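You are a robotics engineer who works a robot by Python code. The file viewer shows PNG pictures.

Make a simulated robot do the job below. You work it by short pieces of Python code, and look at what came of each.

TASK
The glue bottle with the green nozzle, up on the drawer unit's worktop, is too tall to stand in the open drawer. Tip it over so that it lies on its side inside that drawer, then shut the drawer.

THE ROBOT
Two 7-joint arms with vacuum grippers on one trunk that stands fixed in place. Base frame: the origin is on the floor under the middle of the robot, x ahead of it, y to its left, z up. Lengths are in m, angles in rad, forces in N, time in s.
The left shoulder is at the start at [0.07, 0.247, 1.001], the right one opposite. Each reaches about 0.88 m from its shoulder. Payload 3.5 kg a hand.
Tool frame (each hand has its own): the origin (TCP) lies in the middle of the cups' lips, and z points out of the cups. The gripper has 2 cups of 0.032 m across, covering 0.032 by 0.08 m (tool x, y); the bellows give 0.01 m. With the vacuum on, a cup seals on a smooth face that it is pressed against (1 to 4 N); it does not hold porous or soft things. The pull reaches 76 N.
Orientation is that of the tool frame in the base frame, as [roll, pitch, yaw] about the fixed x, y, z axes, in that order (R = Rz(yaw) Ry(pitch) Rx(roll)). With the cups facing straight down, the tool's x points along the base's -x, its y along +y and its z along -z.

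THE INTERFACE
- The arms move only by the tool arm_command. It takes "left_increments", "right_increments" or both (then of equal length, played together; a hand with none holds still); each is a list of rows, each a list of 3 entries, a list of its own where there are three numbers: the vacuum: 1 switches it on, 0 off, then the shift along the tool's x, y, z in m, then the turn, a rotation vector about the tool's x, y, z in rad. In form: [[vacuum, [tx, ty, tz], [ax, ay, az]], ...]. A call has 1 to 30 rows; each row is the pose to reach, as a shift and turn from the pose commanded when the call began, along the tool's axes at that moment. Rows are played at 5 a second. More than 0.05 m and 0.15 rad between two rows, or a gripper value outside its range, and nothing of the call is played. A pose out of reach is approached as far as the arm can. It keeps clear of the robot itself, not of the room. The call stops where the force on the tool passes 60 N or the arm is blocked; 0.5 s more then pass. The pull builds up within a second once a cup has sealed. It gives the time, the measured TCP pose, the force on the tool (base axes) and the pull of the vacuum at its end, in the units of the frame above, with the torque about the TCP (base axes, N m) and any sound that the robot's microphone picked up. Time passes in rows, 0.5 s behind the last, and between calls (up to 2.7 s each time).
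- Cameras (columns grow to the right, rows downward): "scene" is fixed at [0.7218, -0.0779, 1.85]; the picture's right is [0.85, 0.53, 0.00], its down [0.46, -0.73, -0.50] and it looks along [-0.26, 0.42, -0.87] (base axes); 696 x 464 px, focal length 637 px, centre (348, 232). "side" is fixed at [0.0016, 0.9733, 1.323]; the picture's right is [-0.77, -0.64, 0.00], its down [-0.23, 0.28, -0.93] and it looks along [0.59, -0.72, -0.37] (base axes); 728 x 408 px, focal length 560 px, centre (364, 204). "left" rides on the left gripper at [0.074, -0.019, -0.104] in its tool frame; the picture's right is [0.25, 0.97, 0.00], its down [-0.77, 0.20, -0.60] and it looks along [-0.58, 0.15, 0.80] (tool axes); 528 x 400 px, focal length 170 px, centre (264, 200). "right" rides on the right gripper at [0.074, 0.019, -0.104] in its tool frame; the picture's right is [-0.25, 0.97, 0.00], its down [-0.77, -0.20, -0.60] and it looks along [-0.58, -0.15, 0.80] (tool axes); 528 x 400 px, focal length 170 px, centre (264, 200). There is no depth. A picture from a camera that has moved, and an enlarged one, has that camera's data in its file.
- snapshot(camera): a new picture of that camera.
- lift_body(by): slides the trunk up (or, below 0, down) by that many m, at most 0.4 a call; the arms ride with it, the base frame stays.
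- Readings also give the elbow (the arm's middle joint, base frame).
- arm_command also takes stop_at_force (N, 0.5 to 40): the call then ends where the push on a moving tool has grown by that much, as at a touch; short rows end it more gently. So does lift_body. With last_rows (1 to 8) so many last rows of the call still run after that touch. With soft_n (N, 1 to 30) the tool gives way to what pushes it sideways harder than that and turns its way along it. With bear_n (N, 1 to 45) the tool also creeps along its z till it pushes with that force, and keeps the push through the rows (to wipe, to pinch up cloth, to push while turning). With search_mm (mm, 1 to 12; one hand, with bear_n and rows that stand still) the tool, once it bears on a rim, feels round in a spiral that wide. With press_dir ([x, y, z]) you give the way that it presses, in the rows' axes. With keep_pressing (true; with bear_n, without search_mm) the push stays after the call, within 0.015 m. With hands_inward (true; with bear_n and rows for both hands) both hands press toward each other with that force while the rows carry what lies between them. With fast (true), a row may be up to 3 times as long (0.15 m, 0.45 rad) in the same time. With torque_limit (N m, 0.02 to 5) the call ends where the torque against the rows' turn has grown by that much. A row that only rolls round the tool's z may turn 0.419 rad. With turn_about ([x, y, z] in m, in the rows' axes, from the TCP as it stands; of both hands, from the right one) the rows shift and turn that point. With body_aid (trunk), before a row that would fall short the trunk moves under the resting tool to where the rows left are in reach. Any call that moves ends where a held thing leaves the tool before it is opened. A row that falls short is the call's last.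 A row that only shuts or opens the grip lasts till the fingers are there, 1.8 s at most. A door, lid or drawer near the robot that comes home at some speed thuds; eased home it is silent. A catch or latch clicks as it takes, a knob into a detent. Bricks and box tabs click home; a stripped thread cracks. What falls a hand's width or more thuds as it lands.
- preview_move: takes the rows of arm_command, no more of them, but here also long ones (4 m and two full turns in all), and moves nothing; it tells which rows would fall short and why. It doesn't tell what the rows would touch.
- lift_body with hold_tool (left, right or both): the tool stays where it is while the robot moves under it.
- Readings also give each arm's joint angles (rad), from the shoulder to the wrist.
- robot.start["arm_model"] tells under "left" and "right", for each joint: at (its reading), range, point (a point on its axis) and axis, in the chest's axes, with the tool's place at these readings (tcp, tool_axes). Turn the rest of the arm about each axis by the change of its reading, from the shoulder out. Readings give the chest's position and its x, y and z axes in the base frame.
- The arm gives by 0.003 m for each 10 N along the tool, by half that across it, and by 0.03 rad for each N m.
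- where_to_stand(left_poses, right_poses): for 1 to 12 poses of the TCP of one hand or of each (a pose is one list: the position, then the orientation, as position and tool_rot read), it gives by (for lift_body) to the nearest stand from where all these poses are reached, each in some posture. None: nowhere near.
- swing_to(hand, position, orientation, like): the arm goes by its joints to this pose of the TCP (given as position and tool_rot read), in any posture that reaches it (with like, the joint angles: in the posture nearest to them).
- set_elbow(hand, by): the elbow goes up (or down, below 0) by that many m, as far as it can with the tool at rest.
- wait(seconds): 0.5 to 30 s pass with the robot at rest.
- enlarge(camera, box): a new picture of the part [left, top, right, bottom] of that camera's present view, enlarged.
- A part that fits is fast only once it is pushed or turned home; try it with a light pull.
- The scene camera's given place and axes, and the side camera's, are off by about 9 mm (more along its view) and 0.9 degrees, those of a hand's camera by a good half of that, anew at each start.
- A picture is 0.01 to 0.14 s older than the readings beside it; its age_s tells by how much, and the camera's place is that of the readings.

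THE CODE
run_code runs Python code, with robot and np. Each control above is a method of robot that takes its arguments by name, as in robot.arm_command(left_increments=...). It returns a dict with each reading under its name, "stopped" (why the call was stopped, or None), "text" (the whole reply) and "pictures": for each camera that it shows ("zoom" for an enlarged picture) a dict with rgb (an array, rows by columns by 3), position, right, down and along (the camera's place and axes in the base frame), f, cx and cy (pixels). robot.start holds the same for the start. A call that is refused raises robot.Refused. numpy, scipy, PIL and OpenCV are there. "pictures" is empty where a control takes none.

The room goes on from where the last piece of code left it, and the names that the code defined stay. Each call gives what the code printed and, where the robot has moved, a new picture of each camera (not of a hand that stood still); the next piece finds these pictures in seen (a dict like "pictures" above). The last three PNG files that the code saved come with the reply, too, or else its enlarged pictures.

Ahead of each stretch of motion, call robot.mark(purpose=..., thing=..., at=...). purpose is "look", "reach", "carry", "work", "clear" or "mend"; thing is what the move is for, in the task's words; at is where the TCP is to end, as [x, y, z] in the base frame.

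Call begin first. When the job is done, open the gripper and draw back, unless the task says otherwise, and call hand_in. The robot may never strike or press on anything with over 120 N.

Request:
begin()

```text
The code runs in /workdir/runs/start0.
time_s: 0.0
left_position: [0.3867, 0.5033, 1.168]
left_tool_rot: [-3.141, 0.001, 3.141]
left_contact_force: [-0.5, -0.2, -0.2]
left_moment: [0.02, 0.01, 0.0]
left_pull: 0.1
left_joint angles: [2.96, 0.115, -0.909, 1.408, -1.063, -1.487, 0.15]
left_elbow: [0.1512, 0.3113, 1.343]
right_position: [0.459, 0.0076, 1.1606]
right_tool_rot: [-3.139, 0.001, 3.141]
right_contact_force: [0.0, 0.0, 1.1]
right_moment: [-0.04, 0.0, 0.0]
right_pull: 0.0
right_joint angles: [2.862, -0.208, 0.698, 1.25, 0.827, -1.536, -0.103]
right_elbow: [0.191, -0.1503, 1.3242]
trunk travel left (down, up): [-0.497, 0.343]
chest position: [0.0007, 0.0009, 1.002]
chest axes: [[1.0, 0.0, -0.0001], [0.0, 1.0, -0.0002], [0.0001, 0.0002, 1.0]]
at 0 s; pictures: scene, right, left, side
```

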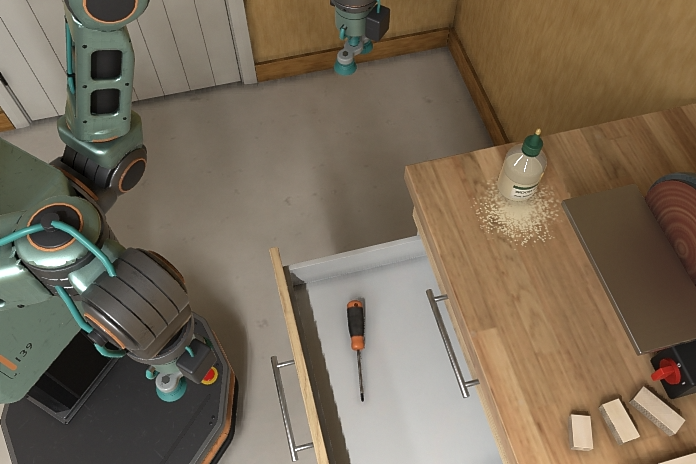

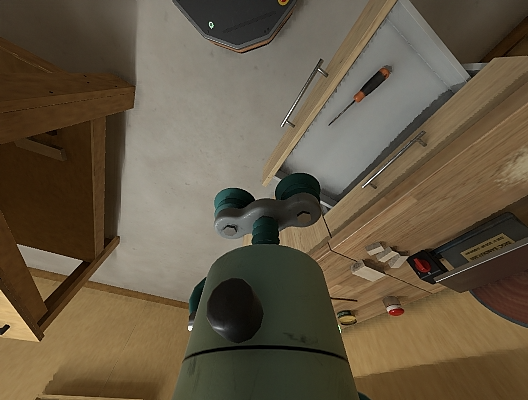

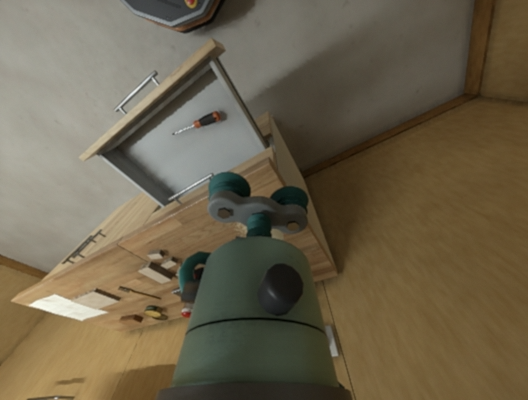

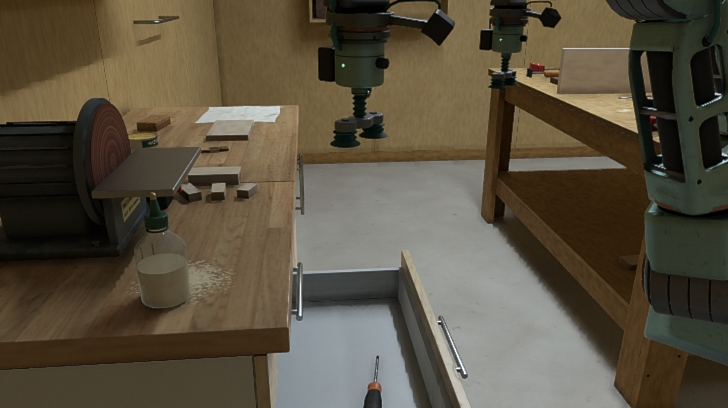

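```python
from PIL import Image
S=robot.start
print(S.keys())
for k,p in S['pictures'].items():
    print(k,{a:b for a,b in p.items() if a!='rgb'})
print(S['arm_model'])
z1=robot.enlarge(camera='scene',box=[462,110,592,240])
z2=robot.enlarge(camera='side',box=[95,180,235,320])
z3=robot.enlarge(camera='scene',box=[250,200,530,464])
for z in (z1,z2,z3): print({a:(b if a!='rgb' else b.shape) for a,b in z['pictures']['zoom'].items()})
```

```text
dict_keys(['stopped', 'text', 'time_s', 'left_position', 'left_tool_rot', 'left_contact_force', 'left_moment', 'left_pull', 'left_joint angles', 'left_elbow', 'right_position', 'right_tool_rot', 'right_contact_force', 'right_moment', 'right_pull', 'right_joint angles', 'right_elbow', 'trunk travel left (down, up)', 'chest position', 'chest axes', 'pictures', 'arm_model'])
scene {'position': array([ 0.7218, -0.0779,  1.85  ]), 'right': array([0.8487, 0.5288, 0.    ]), 'down': array([ 0.458, -0.735, -0.5  ]), 'along': array([-0.2644,  0.4244, -0.866 ]), 'f': 637.4, 'cx': 348.0, 'cy': 232.0, 'age_s': 0.043}
right {'position': array([0.3845, 0.0276, 1.2637]), 'right': array([2.542e-01, 9.672e-01, 7.000e-04]), 'down': array([ 0.7709, -0.2031,  0.6038]), 'along': array([ 0.584 , -0.1529, -0.7972]), 'f': 169.5, 'cx': 264.0, 'cy': 200.0, 'age_s': 0.022}
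left {'position': array([0.3139, 0.4854, 1.2729]), 'right': array([-0.253 ,  0.9674, -0.0013]), 'down': array([0.771 , 0.2025, 0.6039]), 'along': array([ 0.5845,  0.1518, -0.7972]), 'f': 169.5, 'cx': 264.0, 'cy': 200.0, 'age_s': 0.035}
side {'position': array([0.0016, 0.9733, 1.323 ]), 'right': array([-0.7713, -0.6364,  0.    ]), 'down': array([-0.233 ,  0.2823, -0.9306]), 'along': array([ 0.5923, -0.7178, -0.366 ]), 'f': 560.5, 'cx': 364.0, 'cy': 204.0, 'age_s': 0.048}
{'left': {'at': [2.96008, 0.11537, -0.90897, 1.40918, -1.06325, -1.48737, 0.14957], 'range': [[-1.15192, 2.96706], [-0.40143, 2.56563], [-2.56563, 2.56563], [0.03491, 2.51327], [-1.46608, 1.46608], [-2.00713, 2.00713], [-3.00197, 3.00197]], 'point': [[0.0699, 0.174, 0.0001], [0.0699, 0.2465, 0.0001], [0.0891, 0.2588, 0.1048], [0.1522, 0.312, 0.343], [0.3108, 0.5144, 0.3636], [0.3873, 0.5028, 0.3572], [0.3873, 0.5028, 0.3022]], 'axis': [[0.0, -1.0, -0.0002], [-0.9836, 0.0, 0.1805], [-0.1793, -0.115, -0.9771], [-0.7887, 0.6104, 0.0729], [0.0823, -0.0127, 0.9965], [-0.1491, -0.9888, -0.0003], [-0.0001, -0.0003, 1.0]], 'slides': [False, False, False, False, False, False, False], 'tcp': [0.3873, 0.5029, 0.1672], 'tool_axes': [[-1.0, 0.0001, -0.0001], [0.0001, 1.0, 0.0003], [0.0001, 0.0003, -1.0]]}, 'right': {'at': [2.86164, -0.20682, 0.69883, 1.24896, 0.82711, -1.53606, -0.10332], 'range': [[-1.15192, 2.96706], [-0.40143, 2.56563], [-2.56563, 2.56563], [0.03491, 2.51327], [-1.46608, 1.46608], [-2.00713, 2.00713], [-3.00197, 3.00197]], 'point': [[0.0699, -0.1744, 0.0], [0.0699, -0.2469, 0.0], [0.0989, -0.2249, 0.1008], [0.1882, -0.154, 0.3256], [0.3811, 0.0154, 0.3506], [0.4583, 0.0074, 0.3479], [0.4583, 0.0075, 0.2929]], 'axis': [[0.0, -1.0, -0.0002], [0.9611, 0.0001, -0.2762], [0.2703, 0.2052, 0.9406], [-0.6617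, 0.7493, 0.0267], [-0.0352, 0.0045, -0.9994], [-0.1033, -0.9946, -0.0009], [-0.0006, 0.001, -1.0]], 'slides': [False, False, False, False, False, False, False], 'tcp': [0.4582, 0.0076, 0.1579], 'tool_axes': [[-1.0, 0.0001, 0.0006], [0.0001, 1.0, 0.001], [-0.0006, 0.001, -1.0]]}}
{'position': array([ 0.7218, -0.0779,  1.85  ]), 'right': array([0.8487, 0.5288, 0.    ]), 'down': array([ 0.458, -0.735, -0.5  ]), 'along': array([-0.2644,  0.4244, -0.866 ]), 'f': 2275.1, 'cx': -290.9, 'cy': 435.4, 'age_s': 0.043, 'rgb': (464, 696, 3)}
{'position': array([0.0016, 0.9733, 1.323 ]), 'right': array([-0.7713, -0.6364,  0.    ]), 'down': array([-0.233 ,  0.2823, -0.9306]), 'along': array([ 0.5923, -0.7178, -0.366 ]), 'f': 1633.4, 'cx': 943.9, 'cy': 69.9, 'age_s': 0.048, 'rgb': (408, 728, 3)}
{'position': array([ 0.7218, -0.0779,  1.85  ]), 'right': array([0.8487, 0.5288, 0.    ]), 'down': array([ 0.458, -0.735, -0.5  ]), 'along': array([-0.2644,  0.4244, -0.866 ]), 'f': 1120.3, 'cx': 274.2, 'cy': 56.2, 'age_s': 0.043, 'rgb': (464, 696, 3)}
at 0 s; pictures: 002_zoom.png, 003_zoom.png, 004_zoom.png
```

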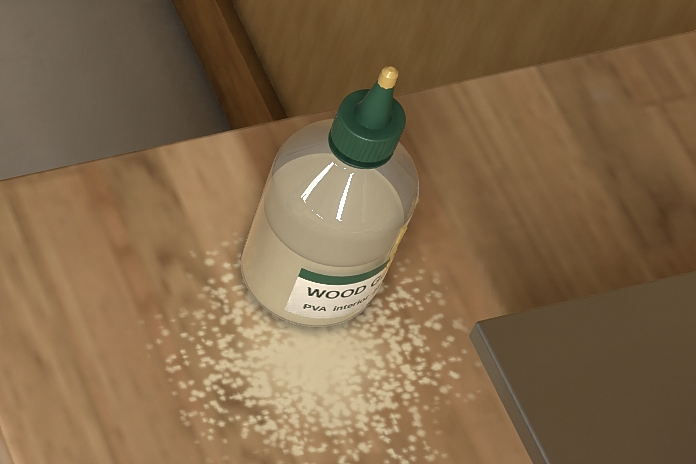

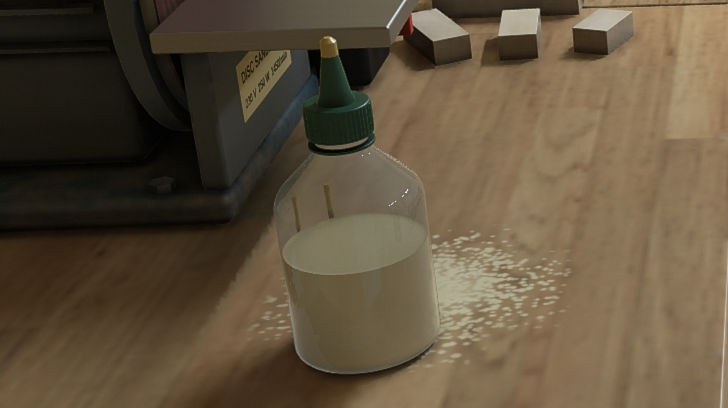

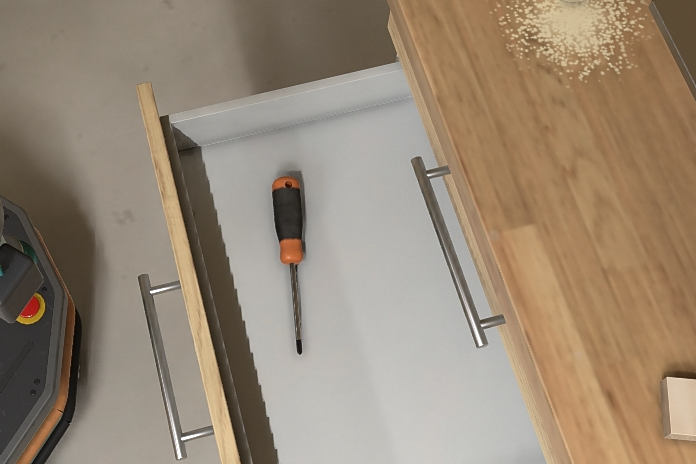

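```python
def ray(p,u,v):
    d=np.array(p['along'])+np.array(p['right'])*(u-p['cx'])/p['f']+np.array(p['down'])*(v-p['cy'])/p['f']
    return np.array(p['position']),d/np.linalg.norm(d)
def tri(*obs):
    A=np.zeros((3,3));b=np.zeros(3);R=[]
    for p,u,v in obs:
        o,d=ray(p,u,v);M=np.eye(3)-np.outer(d,d);A+=M;b+=M@o;R.append((o,M))
    x=np.linalg.solve(A,b)
    return x.round(4),[round(float(np.linalg.norm(M@(x-o))),4) for o,M in R]
def onz(p,u,v,z):
    o,d=ray(p,u,v);return (o+d*(z-o[2])/d[2]).round(4)
def proj(p,x):
    r=np.array(x)-p['position'];a=r@p['along']
    return np.array([p['cx']+p['f']*(r@p['right'])/a,p['cy']+p['f']*(r@p['down'])/a])
P0=S['pictures']
Z1,Z2,Z3=[z['pictures']['zoom'] for z in (z1,z2,z3)]
print('tip',tri((Z1,389,70),(Z2,328,38)))
print('worktop corner',tri((P0['scene'],405,166),(P0['side'],289,328)))
print('worktop corner',tri((P0['scene'],405,166),(P0['side'],289,328),(P0['left'],271,149),(P0['right'],497,58)))
print('screw tip',tri((Z3,299,354),(P0['side'],378,356)))
Z4=robot.enlarge(camera='side',box=[260,230,500,408])['pictures']['zoom']
Z5=robot.enlarge(camera='left',box=[70,20,300,220])['pictures']['zoom']
Z6=robot.enlarge(camera='right',box=[250,0,528,220])['pictures']['zoom']
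```

```text
tip (array([0.64  , 0.6219, 1.0699]), [0.0039, 0.0039])
worktop corner (array([0.4559, 0.5598, 0.912 ]), [0.0086, 0.0086])
worktop corner (array([0.4693, 0.532 , 0.8668]), [0.0494, 0.0315, 0.0151, 0.0665])
screw tip (array([0.575 , 0.2227, 0.6203]), [0.0071, 0.0071])
at 0 s; pictures: 005_zoom.png, 006_zoom.png, 007_zoom.png
```

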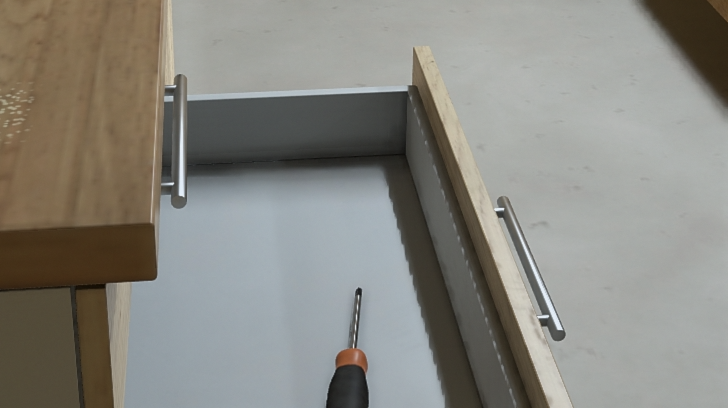

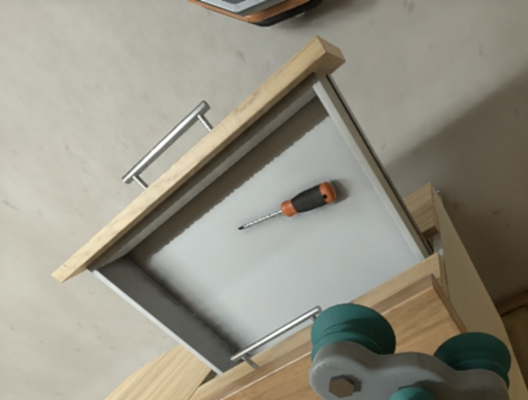

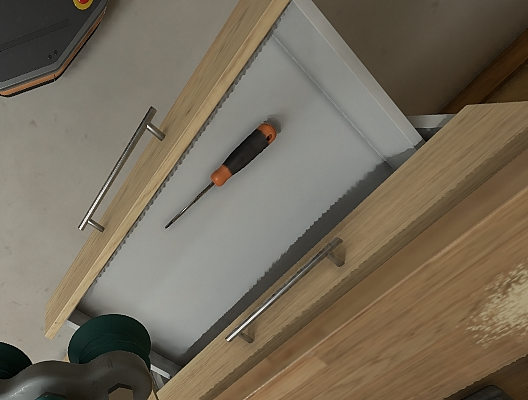

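```python
def zoom(cam,u,v,w):
    W,H={'scene':(696,464),'side':(728,408),'left':(528,400),'right':(528,400)}[cam]
    h=w*H/W
    l=min(max(0,u-w/2),W-w);t=min(max(0,v-h/2),H-h)
    return robot.enlarge(camera=cam,box=[int(l),int(t),int(l+w),int(t+h)])['pictures']['zoom']
Z7=zoom('scene',355,45,130)
Z8=zoom('side',358,115,150)
Z9=zoom('side',505,70,125)
for Z,c in ((Z7,S['left_position']),(Z8,S['left_position']),(Z9,S['right_position'])):
    print([proj(Z,np.array(c)+[0,d,0]).round(1) for d in (-.024,0,.024)])
```

```text
[array([348.7, 407.8]), array([394.9, 352.1]), array([440.1, 297.6])]
[array([465.8, 276.2]), array([401.8, 295.6]), array([334.1, 316.1])]
[array([414. , 250.2]), array([380.3, 259.2]), array([345.6, 268.6])]
at 0 s; pictures: 008_zoom.png, 009_zoom.png, 010_zoom.png
```

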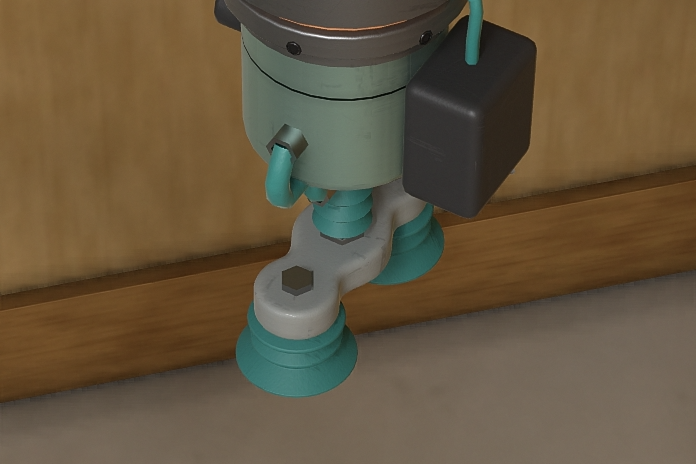

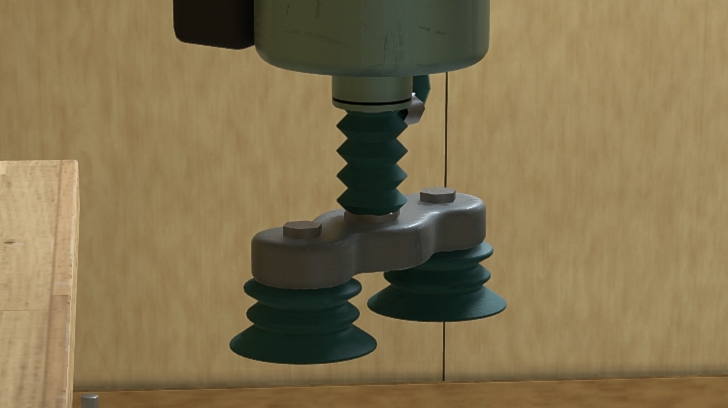

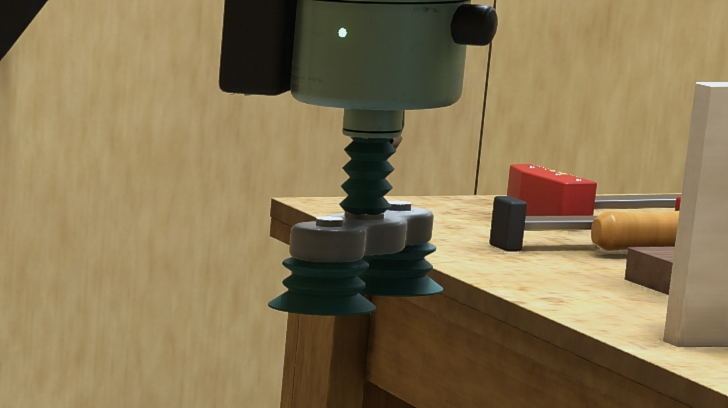

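```python
Z10=zoom('scene',175,380,130)
print([proj(Z10,np.array(S['right_position'])+[0,d,0]).round(1) for d in (-.024,0,.024)])
Z11=zoom('scene',420,210,180)
Z12=zoom('side',385,70,300)
```

```text
[array([335.6, 324.5]), array([410.5, 226.5]), array([483.3, 131.2])]
at 0 s; pictures: 011_zoom.png, 012_zoom.png, 013_zoom.png
```

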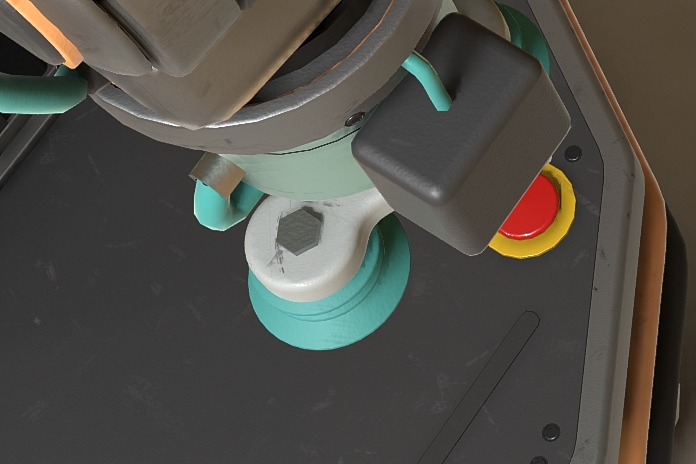

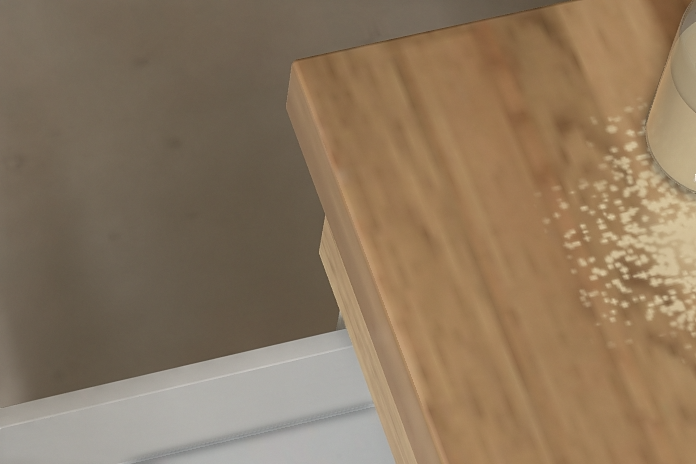

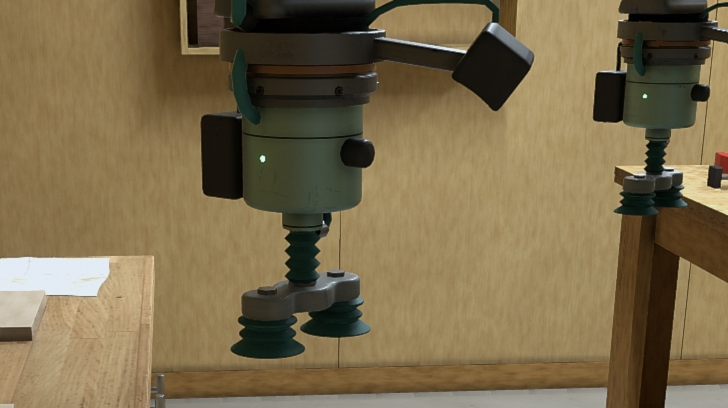

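```python
from scipy.optimize import least_squares
from scipy.spatial.transform import Rotation as Rot
def corr(p,c):
    R=Rot.from_rotvec(c[3:]).as_matrix()
    q=dict(p);q['position']=np.array(p['position'])+c[:3]
    for k in('right','down','along'):q[k]=R@np.array(p[k])
    return q
cams=['scene','side','left','right']
LP=np.array(S['left_position']);RP=np.array(S['right_position'])
known=[('scene',Z7,297,350,LP+[0,-.024,0]),('scene',Z7,386,241,LP+[0,.024,0]),
('side',Z8,303,346,LP+[0,.024,0]),('side',Z8,437,304,LP+[0,-.024,0]),
('side',Z9,321.5,305,RP+[0,.024,0]),('side',Z9,391,287,RP+[0,-.024,0]),('scene',Z10,329,273,RP+[0,-.024,0])]
obs={
'H1':[('scene',Z3,143,276),('side',Z4,559,335),('left',Z5,207,104),('right',Z6,153,108)],
'H2':[('scene',Z3,181,457),('side',Z4,502,200),('left',Z5,124,180),('right',Z6,81,229)],
'U1':[('scene',Z3,416,159),('side',Z4,178,201),('left',Z5,319,309),('right',Z6,340,240)],
'U2':[('scene',Z3,481,345),('side',Z4,180,79),('left',Z5,232,359),('right',Z6,227,340)],
'stip':[('scene',Z3,299,354),('side',Z4,359,289),('left',Z5,238,229),('right',Z6,166,227)],
'sfer':[('scene',Z3,292,263),('left',Z5,282,211),('right',Z6,213,183)],
'F1o':[('scene',Z3,137,85),('left',Z5,317,36)],
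'F2o':[('side',Z4,428,46),('left',Z5,52,274)],
'F2i':[('side',Z4,414,47),('left',Z5,61,282)],
'W':[('scene',Z11,294,62),('side',Z4,155,224)],
'tip':[('scene',Z1,389,71),('side',Z2,328,39)],
}
names=list(obs)
def res(x):
    C={c:x[6*i:6*i+6] for i,c in enumerate(cams)}
    X={n:x[24+3*i:27+3*i] for i,n in enumerate(names)}
    r=[]
    for c in cams:
        k=1 if c in('scene','side') else .6
        r+=list(C[c][:3]/(.007*k))+list(C[c][3:]/(.011*k))
    for c,Z,u,v,x0 in known:
        d=np.linalg.norm(x0-Z['position'])
        r+=list((proj(corr(Z,C[c]),x0)-[u,v])/(.0012*Z['f']/d))
    for n in names:
        for c,Z,u,v in obs[n]:
            r+=list((proj(corr(Z,C[c]),X[n])-[u,v])/1.5)
    r+=[(X['H1'][2]-X['H2'][2])/.001,(X['U1'][2]-X['U2'][2])/.001,(X['F1o'][2]-X['F2o'][2])/.001]
    return np.array(r)
x0=np.concatenate([np.zeros(24)]+[tri(*[o[1:] for o in obs[n]])[0] for n in names])
sol=least_squares(res,x0,loss='soft_l1')
C={c:sol.x[6*i:6*i+6] for i,c in enumerate(cams)}
X={n:sol.x[24+3*i:27+3*i] for i,n in enumerate(names)}
for c in C:print(c,C[c].round(4))
for n in X:print(n,X[n].round(4))
print(res(sol.x).round(1))
for a,b in(('H1','H2'),('U1','U2'),('F1o','F2o')):
    d=X[a]-X[b];print(np.linalg.norm(d),np.degrees(np.arctan2(d[1],d[0])))
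```

```text
scene [ 0.004  -0.0073  0.0005 -0.0091 -0.0033 -0.0235]
side [ 0.0024 -0.0076  0.0002 -0.0108  0.0012 -0.004 ]
left [ 0.0003  0.0009  0.0015  0.0009 -0.0009  0.0048]
right [-0.0017 -0.0018 -0.0026 -0.0083  0.0022  0.0014]
H1 [0.3966 0.1822 0.6545]
H2 [0.5375 0.0423 0.6548]
U1 [0.6087 0.3957 0.7975]
U2 [0.7486 0.2554 0.7975]
stip [0.5846 0.2028 0.6219]
sfer [0.5275 0.2846 0.6323]
F1o [0.2857 0.3497 0.7256]
F2o [ 0.7026 -0.0649  0.7257]
F2i [ 0.7135 -0.0542  0.7259]
W [0.474  0.5421 0.9088]
tip [0.6615 0.6013 1.0675]
[ 0.6 -1.   0.1 -0.8 -0.3 -2.1  0.3 -1.1  0.  -1.   0.1 -0.4  0.1  0.2
  0.3  0.1 -0.1  0.7 -0.4 -0.4 -0.6 -1.3  0.3  0.2  0.2  0.4  0.2 -0.1
  0.2 -0.   0.2  0.4  0.  -0.2 -0.2 -0.2 -0.3  0.  -0.1 -0.4 -0.1 -0.2
 -0.4 -0.2  0.3  0.3  0.1  0.3  0.3  0.2  0.8  0.3 -0.4 -0.2  0.3 -0.1
  0.1 -0.1  0.2  0.2 -0.2 -0.4  0.2  0.3  0.3  0.   0.2  0.1  0.4 -0.3
  0.1 -0.3  0.1 -0.1  0.3  0.  -0.7  0.2 -0.2  0.1  0.1  0.1  0.2  0.1
  0.3 -0.2 -0.3 -0.2 -0.1  0.4 -0.3  0.2 -0.2 -0.  -0.1 -0.3 -0.5  0.1
 -0.6 -0.1  0.1 -0.1  0.1  0.1 -0.3 -0.  -0.1]
0.19861333561660413 135.21591185808464
0.19810322864031202 134.92403385085186
0.587971892452574 135.15649815355843
at 0 s; pictures: none, as the robot has not moved
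```

```python
th=np.radians(45.12)
N=np.array([np.cos(th),np.sin(th),0]);A=np.array([-np.sin(th),np.cos(th),0]);UP=np.array([0,0,1.])
M=np.array([N,A,UP])
def U(p):return (M@np.array(p)).round(4)
def B(d,s,z):return d*N+s*A+z*UP
for n in X:print(n,U(X[n]))
cZ1,cZ3,cZ11=[corr(z,C['scene']) for z in (Z1,Z3,Z11)]
cZ2,cZ4=[corr(z,C['side']) for z in (Z2,Z4)]
cZ5=corr(Z5,C['left']);cZ6=corr(Z6,C['right'])
cS=corr(P0['scene'],C['scene']);cD=corr(P0['side'],C['side'])
def t(n,*o):
    x,e=tri(*o);print(n,U(x),e)
t('screw butt',(cZ3,286,177),(cZ5,333,190),(cZ6,273,127))
t('side wall +s top front outer',(cZ3,169,116),(cZ5,324,77))
t('side wall +s top front inner',(cZ3,171,123),(cZ5,314,85))
t('side wall -s top front inner',(cZ4,407,92),(cZ5,96,269))
t('floor -s front',(cZ4,405,154),(cZ5,127,256))
t('upper front bottom corner',(cZ11,319,253),(cZ6,467,105))
t('sander table corner',(cZ1,478,322),(cZ2,388,27))
t('sander table corner2',(cS,637,184),(cZ2,152,34))
t('sander table corner3',(cS,641,352),(cD,200,147))
print('shoulders',U([.07,.247,1]),U([.07,-.247,1]),'hands',U(LP),U(RP))
Za=zoom('side',165,252,170)
Zb=zoom('scene',523,166,122)
Zc=zoom('side',165,283,122)
```

```text
H1 [ 0.4089 -0.1524  0.6545]
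H2 [ 0.4093 -0.351   0.6548]
U1 [ 0.7099 -0.1521  0.7975]
U2 [ 0.7093 -0.3502  0.7975]
stip [ 0.5562 -0.2711  0.6219]
sfer [ 0.5739 -0.173   0.6323]
F1o [0.4494 0.0443 0.7256]
F2o [ 0.4498 -0.5436  0.7257]
F2i [ 0.4651 -0.5438  0.7259]
W [0.7186 0.0466 0.9088]
tip [ 0.8928 -0.0444  1.0675]
screw butt [ 0.5932 -0.0712  0.637 ] [0.001, 0.0008, 0.0004]
side wall +s top front outer [0.4764 0.0197 0.68  ] [0.0005, 0.0005]
side wall +s top front inner [0.4771 0.0047 0.6907] [0.0001, 0.0001]
side wall -s top front inner [ 0.4781 -0.5016  0.6947] [0.0001, 0.0001]
floor -s front [ 0.4805 -0.4992  0.6224] [0.0019, 0.0019]
upper front bottom corner [0.7464 0.044  0.7294] [0.0004, 0.0004]
sander table corner [ 0.8942 -0.1567  1.0341] [0.0008, 0.0008]
sander table corner2 [ 1.0147 -0.158   1.0337] [0.0017, 0.0017]
sander table corner3 [ 0.8954 -0.4032  1.0341] [0.0011, 0.0011]
shoulders [0.2244 0.1247 1.    ] [-0.1256 -0.2239  1.    ] hands [0.6295 0.0811 1.168 ] [ 0.3293 -0.3199  1.1606]
at 0 s; pictures: 014_zoom.png, 015_zoom.png, 016_zoom.png
```

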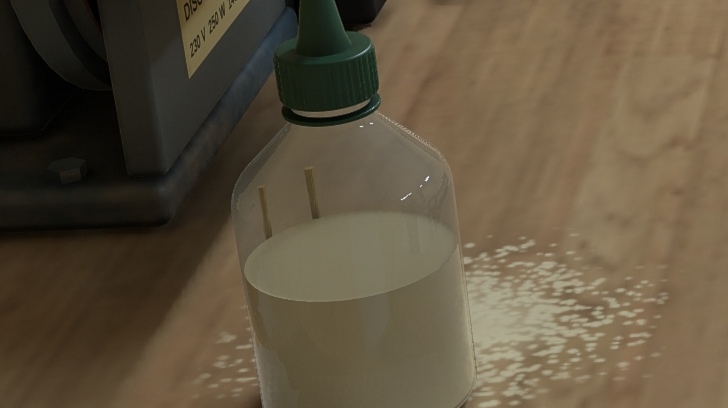

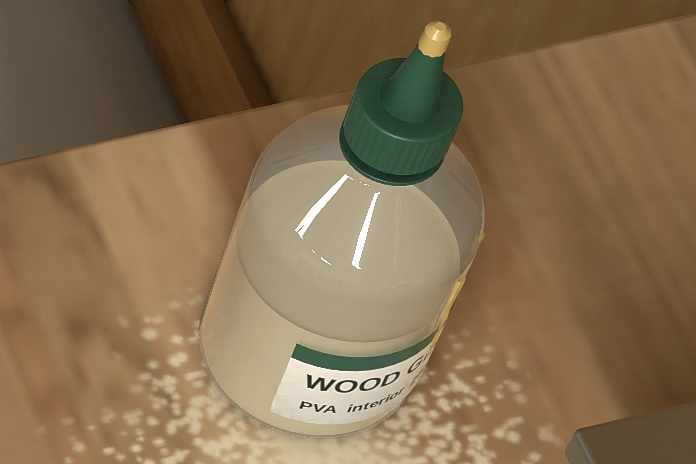

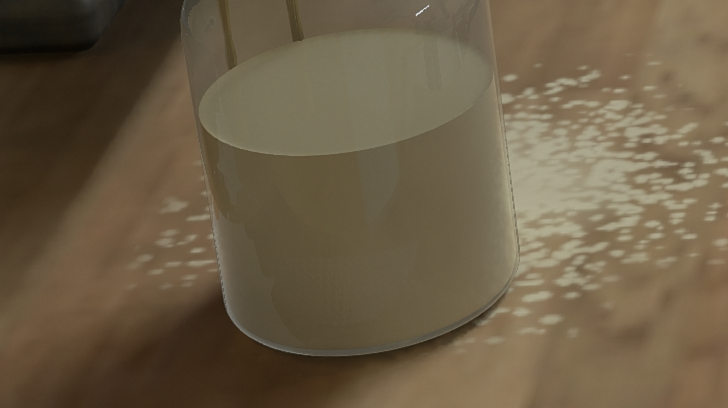

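```python
import cv2
cZa,cZc=[corr(z,C['side']) for z in (Za,Zc)];cZb=corr(Zb,C['scene'])
# silhouette rays to vertical axis distance
def axd(p,u,v,c):
    o,d=ray(p,u,v);n=np.cross(d,UP);n/=np.linalg.norm(n)
    tt=((c[:2]-o[:2])@d[:2])/(d[:2]@d[:2])
    return (np.r_[c[:2],0]-o)@n,(o+tt*d)[2]
sil=[(cZc,181,20),(cZc,223,295),(cZc,490,5),(cZc,520,255),(cZb,200,325),(cZb,250,185),(cZb,484,225),(cZb,430,375),(cZa,232,205),(cZa,453,180)]
f=lambda x:[abs(axd(*o,x)[0])-x[2] for o in sil]
s2=least_squares(f,[.66,.6,.035]);print(s2.x,U([*s2.x[:2],0]),np.round(f(s2.x),4))
print([np.round(axd(*o,s2.x),4) for o in sil])
BC=np.r_[s2.x[:2],0];BR=s2.x[2]
ims=[]
for p in (cZ2,cZb):
    im=np.ascontiguousarray(p['rgb'].copy())
    for z,r in ((.909,BR),(.965,BR),(.995,BR),(1.02,.017),(1.04,.017),(1.068,.004)):
        pts=np.array([proj(p,BC+[r*np.cos(a),r*np.sin(a),z]) for a in np.linspace(0,2*np.pi,60)])
        cv2.polylines(im,[pts.round().astype(np.int32)],False,(255,0,0),1)
    ims.append(im)
Image.fromarray(ims[0]).save('o1.png');Image.fromarray(ims[1]).save('o2.png')
```

```text
[0.662813   0.60024133 0.03377179] [ 0.893  -0.0461  0.    ] [-0.0001  0.     -0.      0.0001  0.      0.0001 -0.002   0.0021 -0.0001
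 -0.0003]
[array([0.0337, 0.9881]), array([0.0338, 0.9159]), array([-0.0337,  0.9805]), array([-0.0339,  0.9129]), array([0.0338, 0.9071]), array([0.0339, 0.9805]), array([-0.0318,  0.9993]), array([-0.0359,  0.9244]), array([0.0336, 0.9876]), array([-0.0335,  0.9851])]
at 0 s; pictures: o1.png, o2.png
```

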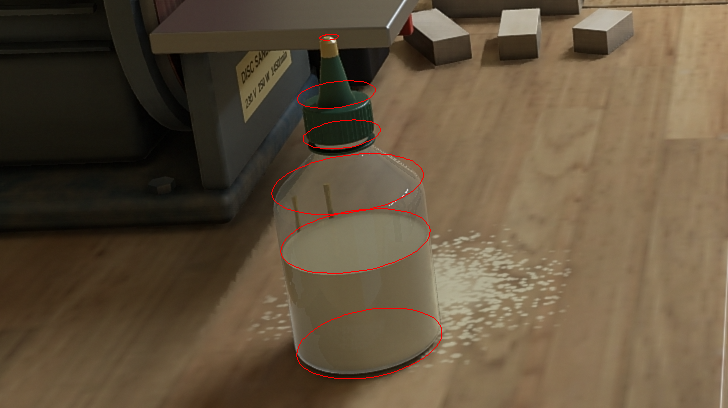

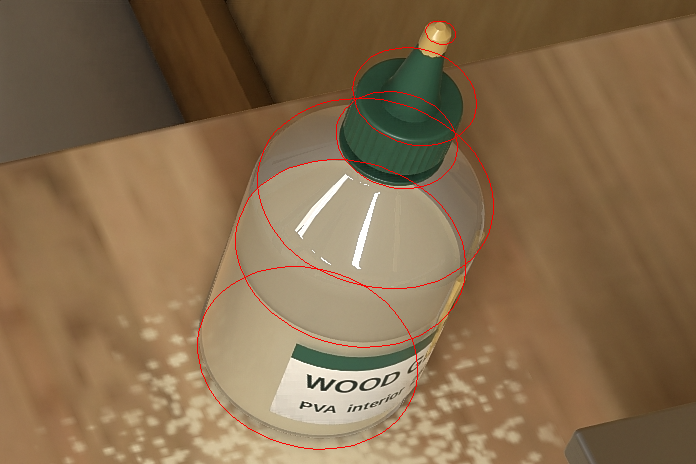

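```python
from scipy.spatial.transform import Slerp
print('room corner',U(onz(cS,449,46,0)),U(onz(cS,256,82,0)),U(onz(cS,497,143,0)))
def Rm(rpy):return Rot.from_euler('xyz',rpy).as_matrix()
def rpy(R):return Rot.from_matrix(R).as_euler('xyz')
def frame(z,y):
    z=np.array(z,float);z/=np.linalg.norm(z);y=np.array(y,float);y=y-z*(y@z);y/=np.linalg.norm(y)
    return np.array([np.cross(y,z),y,z]).T
def rows_from(p0,R0,poses,vac):
    out=[]
    for i,(p,R) in enumerate(poses):
        v=vac[i] if hasattr(vac,'__len__') else vac
        out.append([int(v),[float(a) for a in R0.T@(p-p0)],[float(a) for a in Rot.from_matrix(R0.T@R).as_rotvec()]])
    return out
def hd(deg):return np.array([np.cos(np.radians(deg)),np.sin(np.radians(deg)),0])
RL0=Rm(S['left_tool_rot']);RR0=Rm(S['right_tool_rot'])
AM=S['arm_model']
def fk(q,hand='left',chest=np.array([0.0007,0.0009,1.002])):
    m=AM[hand];R=np.eye(3);tt=np.zeros(3);pts=[]
    for i in range(7):
        p=np.array(m['point'][i]);a=np.array(m['axis'][i]);a/=np.linalg.norm(a)
        pts.append(R@p+tt+chest)
        Ri=Rot.from_rotvec(a*(q[i]-m['at'][i])).as_matrix()
        tt=R@(p-Ri@p)+tt;R=R@Ri
    return R@np.array(m['tcp'])+tt+chest,R@np.array(m['tool_axes']).T,np.array(pts)
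for h in (45,25,0):
  for sg in (1,-1):
    Rg=frame(hd(h),sg*UP);pg=BC+[0,0,.952]-BR*hd(h)
    sl=Slerp([0,1],Rot.from_matrix([RL0,Rg]))
    pre=pg-.06*hd(h)
    poses=[(LP+(pre-LP)*k,sl(k).as_matrix()) for k in (.25,.5,.75,1)]+[(pg,Rg),(pg+[0,0,.05],Rg)]
    Rp=frame(-UP,sg*N);sl=Slerp([0,1],Rot.from_matrix([Rg,Rp]))
    poses+=[(B(.7,-.12,1.0),sl(.33).as_matrix()),(B(.6,-.25,.95),sl(.66).as_matrix()),(B(.565,-.38,.85),Rp),(B(.565,-.38,.688),Rp)]
    r=robot.preview_move(left_increments=rows_from(LP,RL0,poses,0))
    print(h,sg,r['text'])
print(r.keys())
Zd=zoom('scene',140,320,300)
Ze=zoom('side',410,40,140)
Zf=zoom('side',525,35,125)
```

```text
room corner [1.3148 1.1618 0.    ] [0.5346 1.1689 0.    ] [1.3252 0.6602 0.    ]
45 1 left hand would fall short: row 2 (row 2: the arm would meet the robot's body; short by 0.074 m and 0.419 rad; another posture of the arm reaches the last pose; with body_aid the robot looks for a place from which the rows are in reach)
45 -1 every row is in reach
25 1 left hand would fall short: row 2 (row 2: the arm would meet the robot's body; short by 0.059 m and 0.367 rad; another posture of the arm reaches the last pose; with body_aid the robot looks for a place from which the rows are in reach)
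25 -1 every row is in reach
0 1 every row is in reach
0 -1 every row is in reach
dict_keys(['stopped', 'text', 'every row is in reach', 'pictures'])
at 0 s; pictures: scene, side, 023_zoom.png, 024_zoom.png, 025_zoom.png
```

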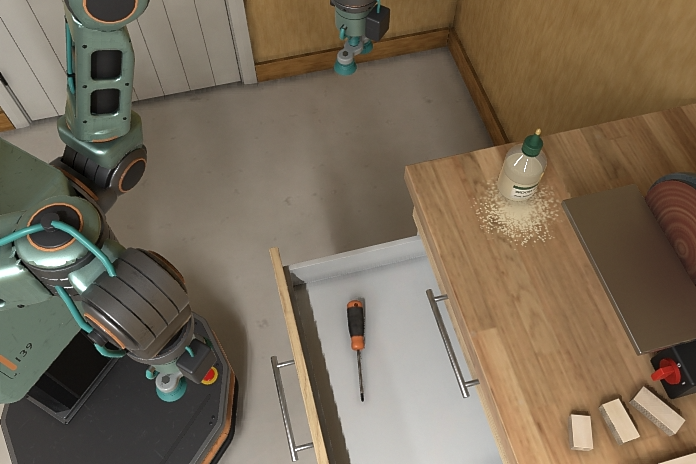

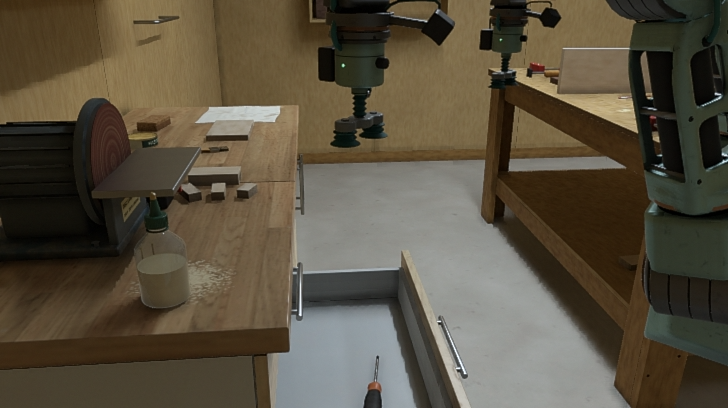

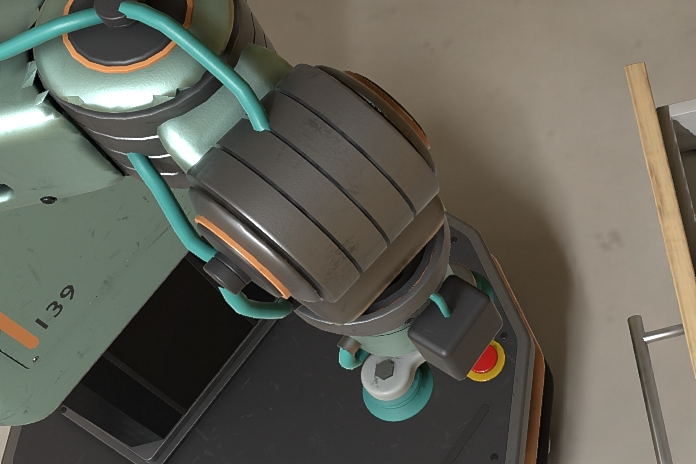

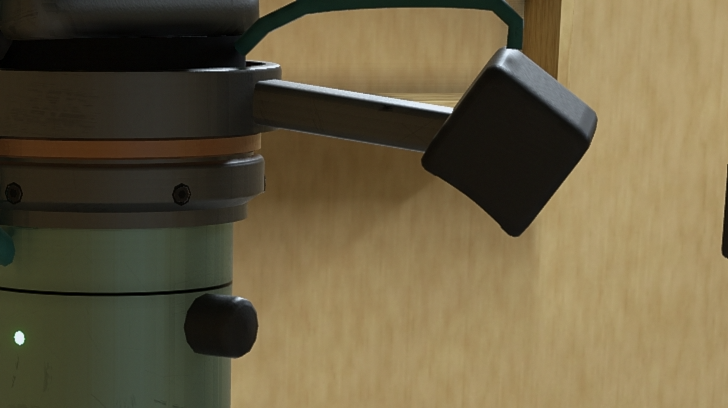

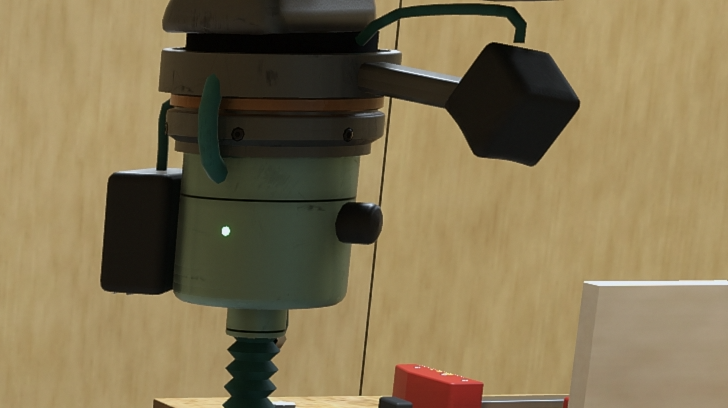

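```python
def ik(p,R,q0,hand='left',chest=np.array([0.0007,0.0009,1.002]),w=.003):
    lo,hi=np.array(AM[hand]['range']).T
    q0=np.clip(q0,lo+1e-3,hi-1e-3)
    def f(q):
        a,b,_=fk(q,hand,chest);return np.r_[a-p,.3*Rot.from_matrix(R.T@b).as_rotvec(),w*(q-q0)]
    s=least_squares(f,q0,bounds=(lo,hi));return s.x,np.linalg.norm(s.fun[:6])
def sim(poses,q,hand='left',every=1,**k):
    for i,(p,R) in enumerate(poses):
        q,e=ik(p,R,q,hand,**k)
        if i%every==0 or i==len(poses)-1:
            pts=fk(q,hand,**k)[2];print(i,U(p).round(3),q.round(2),round(e,4),'elb',U(pts[3]).round(2),'wr',U(pts[5]).round(2))
    return q
def bez(P,u):
    P=[np.array(p,float) for p in P]
    while len(P)>1:P=[a+(b-a)*u for a,b in zip(P[:-1],P[1:])]
    return P[0]
def ease(u,a=.2):
    # trapezoid speed
    u=np.clip(u,0,1);v=1/(1-a)
    return v*u*u/(2*a) if u<a else (1-v*(1-u)**2/(2*a) if u>1-a else v*(u-a/2))
def slerp(Ra,Rb,u):return Ra@Rot.from_rotvec(Rot.from_matrix(Ra.T@Rb).as_rotvec()*u).as_matrix()
def steps(p0,R0,poses):
    ps=[(p0,R0)]+poses
    return max(np.linalg.norm(a[0]-b[0]) for a,b in zip(ps[:-1],ps[1:])),max(Rot.from_matrix(a[1].T@b[1]).magnitude() for a,b in zip(ps[:-1],ps[1:]))
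for h in (0,10,20):
    Rg=frame(hd(h),UP);pg=BC+[0,0,.951]-BR*hd(h);pre=pg-.04*hd(h)
    n=20
    path1=[(bez([LP,LP+[.08,.04,-.08],pre-.06*hd(h)+[0,0,.02],pre],ease(i/n)),slerp(RL0,Rg,ease(i/n))) for i in range(1,n+1)]
    print(h,steps(LP,RL0,path1),robot.preview_move(left_increments=rows_from(LP,RL0,path1+[(pg,Rg)],0))['text'])
    q=sim(path1+[(pg,Rg)],np.array(S['left_joint angles']),every=4)
```

```text
0 (np.float64(0.02319671978470048), 0.13086362820648945) every row is in reach
0 [0.632 0.08  1.166] [ 2.95  0.09 -0.94  1.42 -1.08 -1.45  0.13] 0.0 elb [0.33 0.1  1.35] wr [0.63 0.08 1.36]
4 [0.677 0.067 1.12 ] [ 2.72 -0.13 -1.26  1.65 -1.03 -0.86 -0.4 ] 0.0 elb [0.32 0.   1.33] wr [0.62 0.07 1.3 ]
8 [0.737 0.052 1.053] [ 2.57 -0.16 -1.29  1.93 -0.92 -0.15 -0.93] 0.0 elb [ 0.35 -0.04  1.3 ] wr [0.61 0.09 1.19]
12 [0.79  0.037 0.994] [ 2.46  0.08 -1.17  1.99 -1.02  0.49 -1.5 ] 0.0 elb [0.43 0.   1.27] wr [0.64 0.11 1.07]
16 [0.831 0.015 0.957] [ 2.3   0.46 -0.97  1.73 -1.42  0.74 -2.24] 0.0 elb [0.52 0.08 1.19] wr [0.69 0.14 0.97]
20 [ 0.869 -0.022  0.951] [ 2.24  0.57 -0.78  1.51 -1.32  0.71 -2.29] 0.0 elb [0.54 0.1  1.16] wr [0.74 0.11 0.95]
10 (np.float64(0.02287458811991314), 0.12476601583786615) every row is in reach
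0 [0.632 0.08  1.166] [ 2.95  0.09 -0.94  1.42 -1.08 -1.45  0.13] 0.0 elb [0.33 0.1  1.35] wr [0.63 0.08 1.36]
4 [0.676 0.066 1.12 ] [ 2.71 -0.15 -1.26  1.65 -1.02 -0.88 -0.38] 0.0 elb [ 0.32 -0.    1.32] wr [0.62 0.07 1.3 ]
8 [0.732 0.046 1.053] [ 2.53 -0.23 -1.3   1.94 -0.87 -0.17 -0.84] 0.0 elb [ 0.34 -0.06  1.29] wr [0.61 0.07 1.19]
12 [0.781 0.026 0.994] [ 2.39 -0.08 -1.19  2.05 -0.89  0.54 -1.27] 0.0 elb [ 0.4  -0.06  1.26] wr [0.62 0.08 1.08]
16 [0.822 0.003 0.957] [ 2.2   0.23 -1.06  1.87 -1.32  0.99 -2.01] 0.0 elb [ 0.5  -0.    1.19] wr [0.66 0.1  0.97]
20 [ 0.865 -0.027  0.951] [ 2.19  0.36 -0.88  1.65 -1.19  0.98 -2.07] 0.0 elb [0.52 0.03 1.18] wr [0.71 0.08 0.95]
20 (np.float64(0.02274885984004109), 0.11910370143949049) every row is in reach
0 [0.632 0.08  1.166] [ 2.94  0.09 -0.94  1.42 -1.08 -1.45  0.13] 0.0 elb [0.33 0.1  1.35] wr [0.63 0.08 1.36]
4 [0.674 0.064 1.12 ] [ 2.69 -0.16 -1.27  1.65 -1.01 -0.89 -0.35] 0.0 elb [ 0.32 -0.01  1.32] wr [0.62 0.06 1.3 ]
8 [0.727 0.038 1.053] [ 2.5  -0.29 -1.31  1.95 -0.83 -0.2  -0.75] 0.0 elb [ 0.33 -0.08  1.28] wr [0.6  0.04 1.2 ]
12 [0.774 0.013 0.994] [ 2.31 -0.25 -1.21  2.09 -0.73  0.53 -1.01] 0.0 elb [ 0.37 -0.11  1.23] wr [0.61 0.05 1.08]
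16 [ 0.815 -0.009  0.957] [ 2.07 -0.11 -1.14  2.   -0.74  1.15 -1.23] 0.0 elb [ 0.44 -0.11  1.16] wr [0.64 0.06 0.98]
20 [ 0.862 -0.032  0.951] [ 2.07  0.01 -0.99  1.8  -0.54  1.19 -1.24] 0.0 elb [ 0.47 -0.08  1.16] wr [0.69 0.05 0.95]
at 0 s; pictures: scene, side
```

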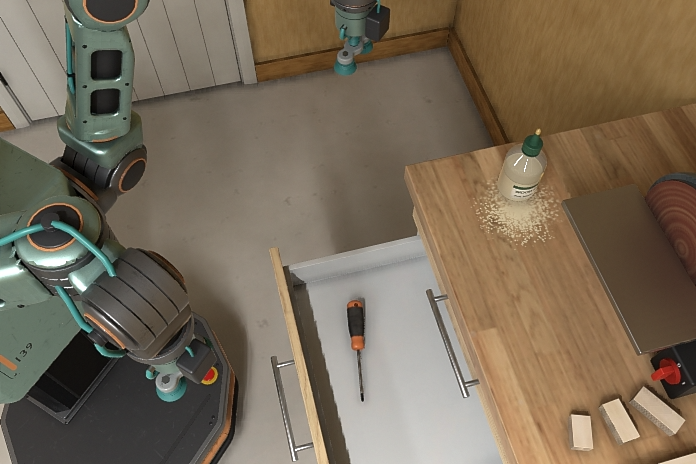

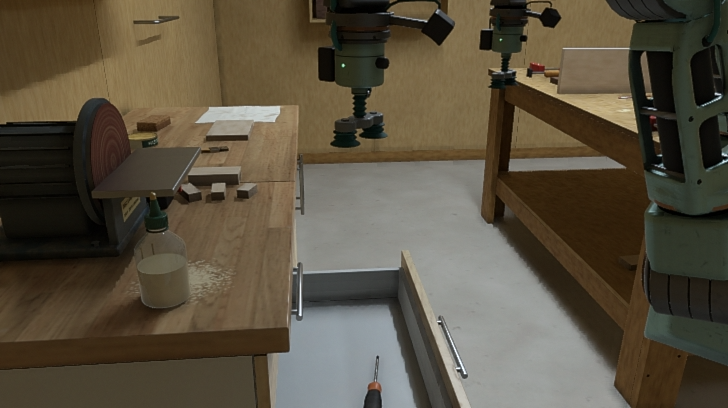

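```python
h=2
Rg=frame(hd(h),UP);pg=BC+[0,0,.952]-BR*hd(h);pre=pg-.03*hd(h)+[0,0,.005]
n=20
path1=[(bez([LP,LP+[.08,.04,-.08],pre-.07*hd(h)+[0,0,.025],pre],ease(i/n)),slerp(RL0,Rg,ease(i/(n-1)))) for i in range(1,n+1)]
rows=rows_from(LP,RL0,path1,0)
print(steps(LP,RL0,path1))
pv=robot.preview_move(left_increments=rows);print(pv['text'])
if 'every row is in reach' in pv['text']:
    robot.mark(purpose='reach',thing='glue bottle with the green nozzle',at=[float(a) for a in pg])
    r=robot.arm_command(left_increments=rows);print(r['text']);print(pre,rpy(Rg))
    cmdL=(pre,Rg)
```

```text
(np.float64(0.022764019248263916), 0.13643435568621137)
every row is in reach
time_s: 4.5
left_position: [0.5996, 0.599, 0.9566]
left_tool_rot: [1.573, 0.003, 1.608]
left_contact_force: [-0.1, 0.1, -0.2]
left_moment: [0.03, 0.01, -0.02]
left_pull: 0.1
left_joint angles: [2.388, 0.635, -0.752, 1.651, -1.283, 0.63, -2.436]
left_elbow: [0.2747, 0.4774, 1.1851]
right_position: [0.4591, 0.0079, 1.1605]
right_tool_rot: [-3.139, 0.001, 3.141]
right_contact_force: [-0.2, -0.2, -0.6]
right_moment: [0.01, -0.01, 0.0]
right_pull: 0.1
right_joint angles: [2.861, -0.208, 0.698, 1.248, 0.827, -1.538, -0.103]
right_elbow: [0.1895, -0.1539, 1.3233]
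left joints allow a turn about the tool's z of: [0.524, -5.76]
trunk travel left (down, up): [-0.497, 0.343]
chest position: [0.0007, 0.0009, 1.0018]
chest axes: [[1.0, 0.0, -0.0001], [0.0, 1.0, -0.0002], [0.0001, 0.0002, 1.0]]
[0.59908006 0.59801572 0.957     ] [1.57079633 0.         1.60570291]
at 4 s; pictures: scene, left, side
```

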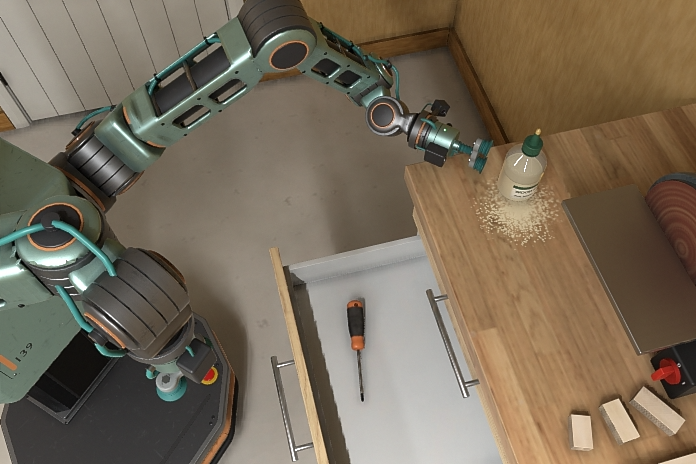

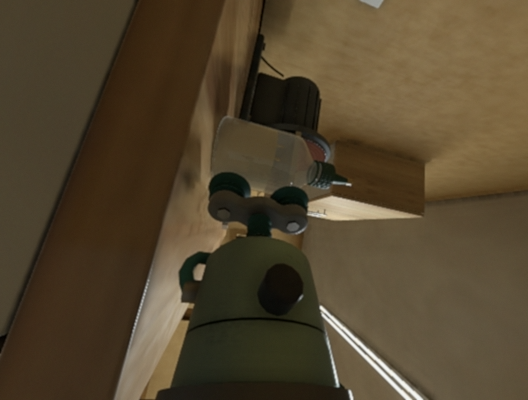

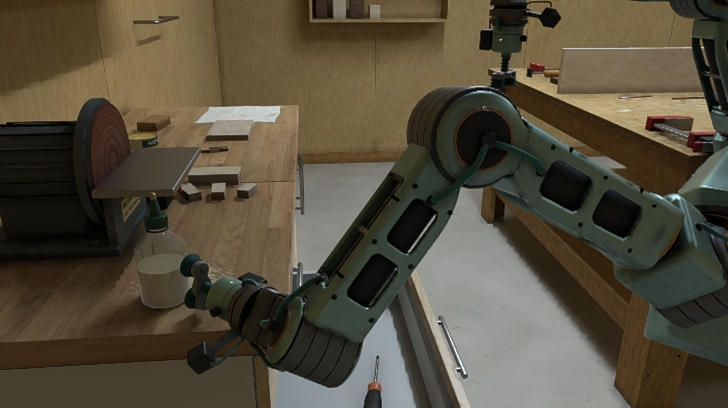

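```python
pL=np.array(r['left_position']);RL=Rm(r['left_tool_rot'])
def corrhand(p,R,hand='left'):
    R0=RL0 if hand=='left' else RR0
    T=R@R0.T
    return corr(p,np.r_[T@C[hand][:3],T@C[hand][3:]])
Zg=corr(zoom('scene',505,165,125),C['scene']);Zh=corr(zoom('side',180,268,170),C['side']);Zi=corrhand(zoom('left',270,170,170),RL)
def circ(im,p,c,e1,e2,r,col):
    pts=np.array([proj(p,c+r*np.cos(a)*e1+r*np.sin(a)*e2) for a in np.linspace(0,2*np.pi,60)])
    cv2.polylines(im,[(pts*16).round().astype(np.int32)],False,col,1,cv2.LINE_AA,4)
for i,p in enumerate((Zg,Zh,Zi)):
    im=np.ascontiguousarray((255*(p['rgb']/255.)**.7).astype(np.uint8))
    for z in (.911,.99):circ(im,p,BC+[0,0,z],N,A,BR,(255,0,0))
    circ(im,p,BC+[0,0,1.068],N,A,.002,(255,0,0))
    for y in (-.024,.024):circ(im,p,pL+RL[:,1]*y,RL[:,0],RL[:,1],.016,(255,255,0))
    Image.fromarray(im).save(f'o{i}.png')
```

```text
at 4 s; pictures: o0.png, o1.png, o2.png
```

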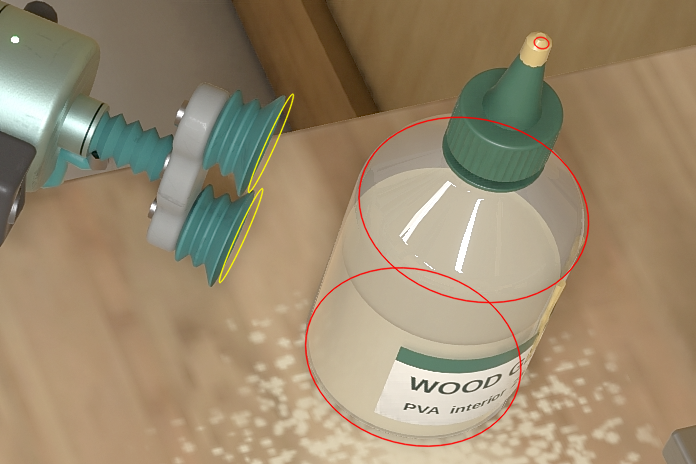

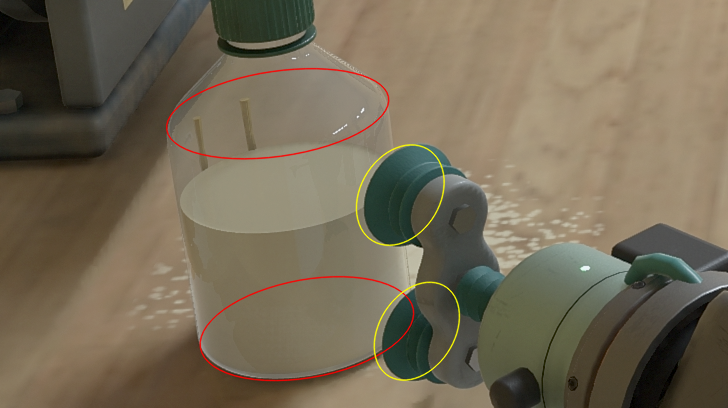

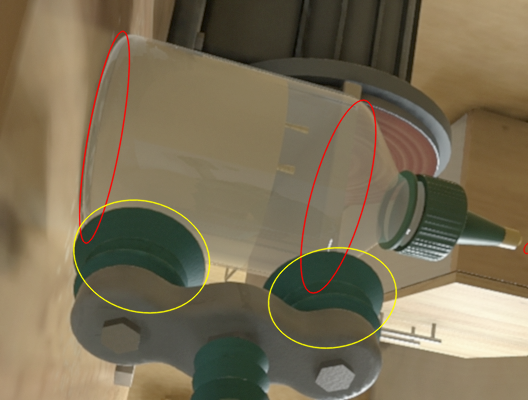

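```python
pl=corrhand(seen['left'],RL)
def onplane(p,u,v,n,c):
    o,d=ray(p,u,v);return o+d*(c-o@n)/(d@n)
print(U(pl['position']))
for uv in ((224,0),(113,400),(168,200)):print(U(onplane(pl,*uv,A,.0466)))
for uv in ((266,0),(138,400)):print(ray(pl,*uv))
for uv in ((118,36),(128,34),(358,97),(368,106),(402,170),(521,246)):print(np.round(axd(Zi,*uv,BC),4))
```

```text
[0.8211 0.1227 0.9385]
[0.9372 0.0466 0.9099]
[0.7565 0.0466 0.912 ]
[0.8269 0.0466 0.911 ]
(array([0.49245192, 0.66835265, 0.93848538]), array([ 0.96808048,  0.24569882, -0.04952041]))
(array([0.49245192, 0.66835265, 0.93848538]), array([ 0.08307815, -0.97938321, -0.1841373 ]))
[0.032  0.9097]
[0.0333 0.9126]
[0.034  0.9875]
[0.0322 0.9917]
[0.0154 1.0112]
[0.     1.0653]
at 4 s; pictures: none, as the robot has not moved
```

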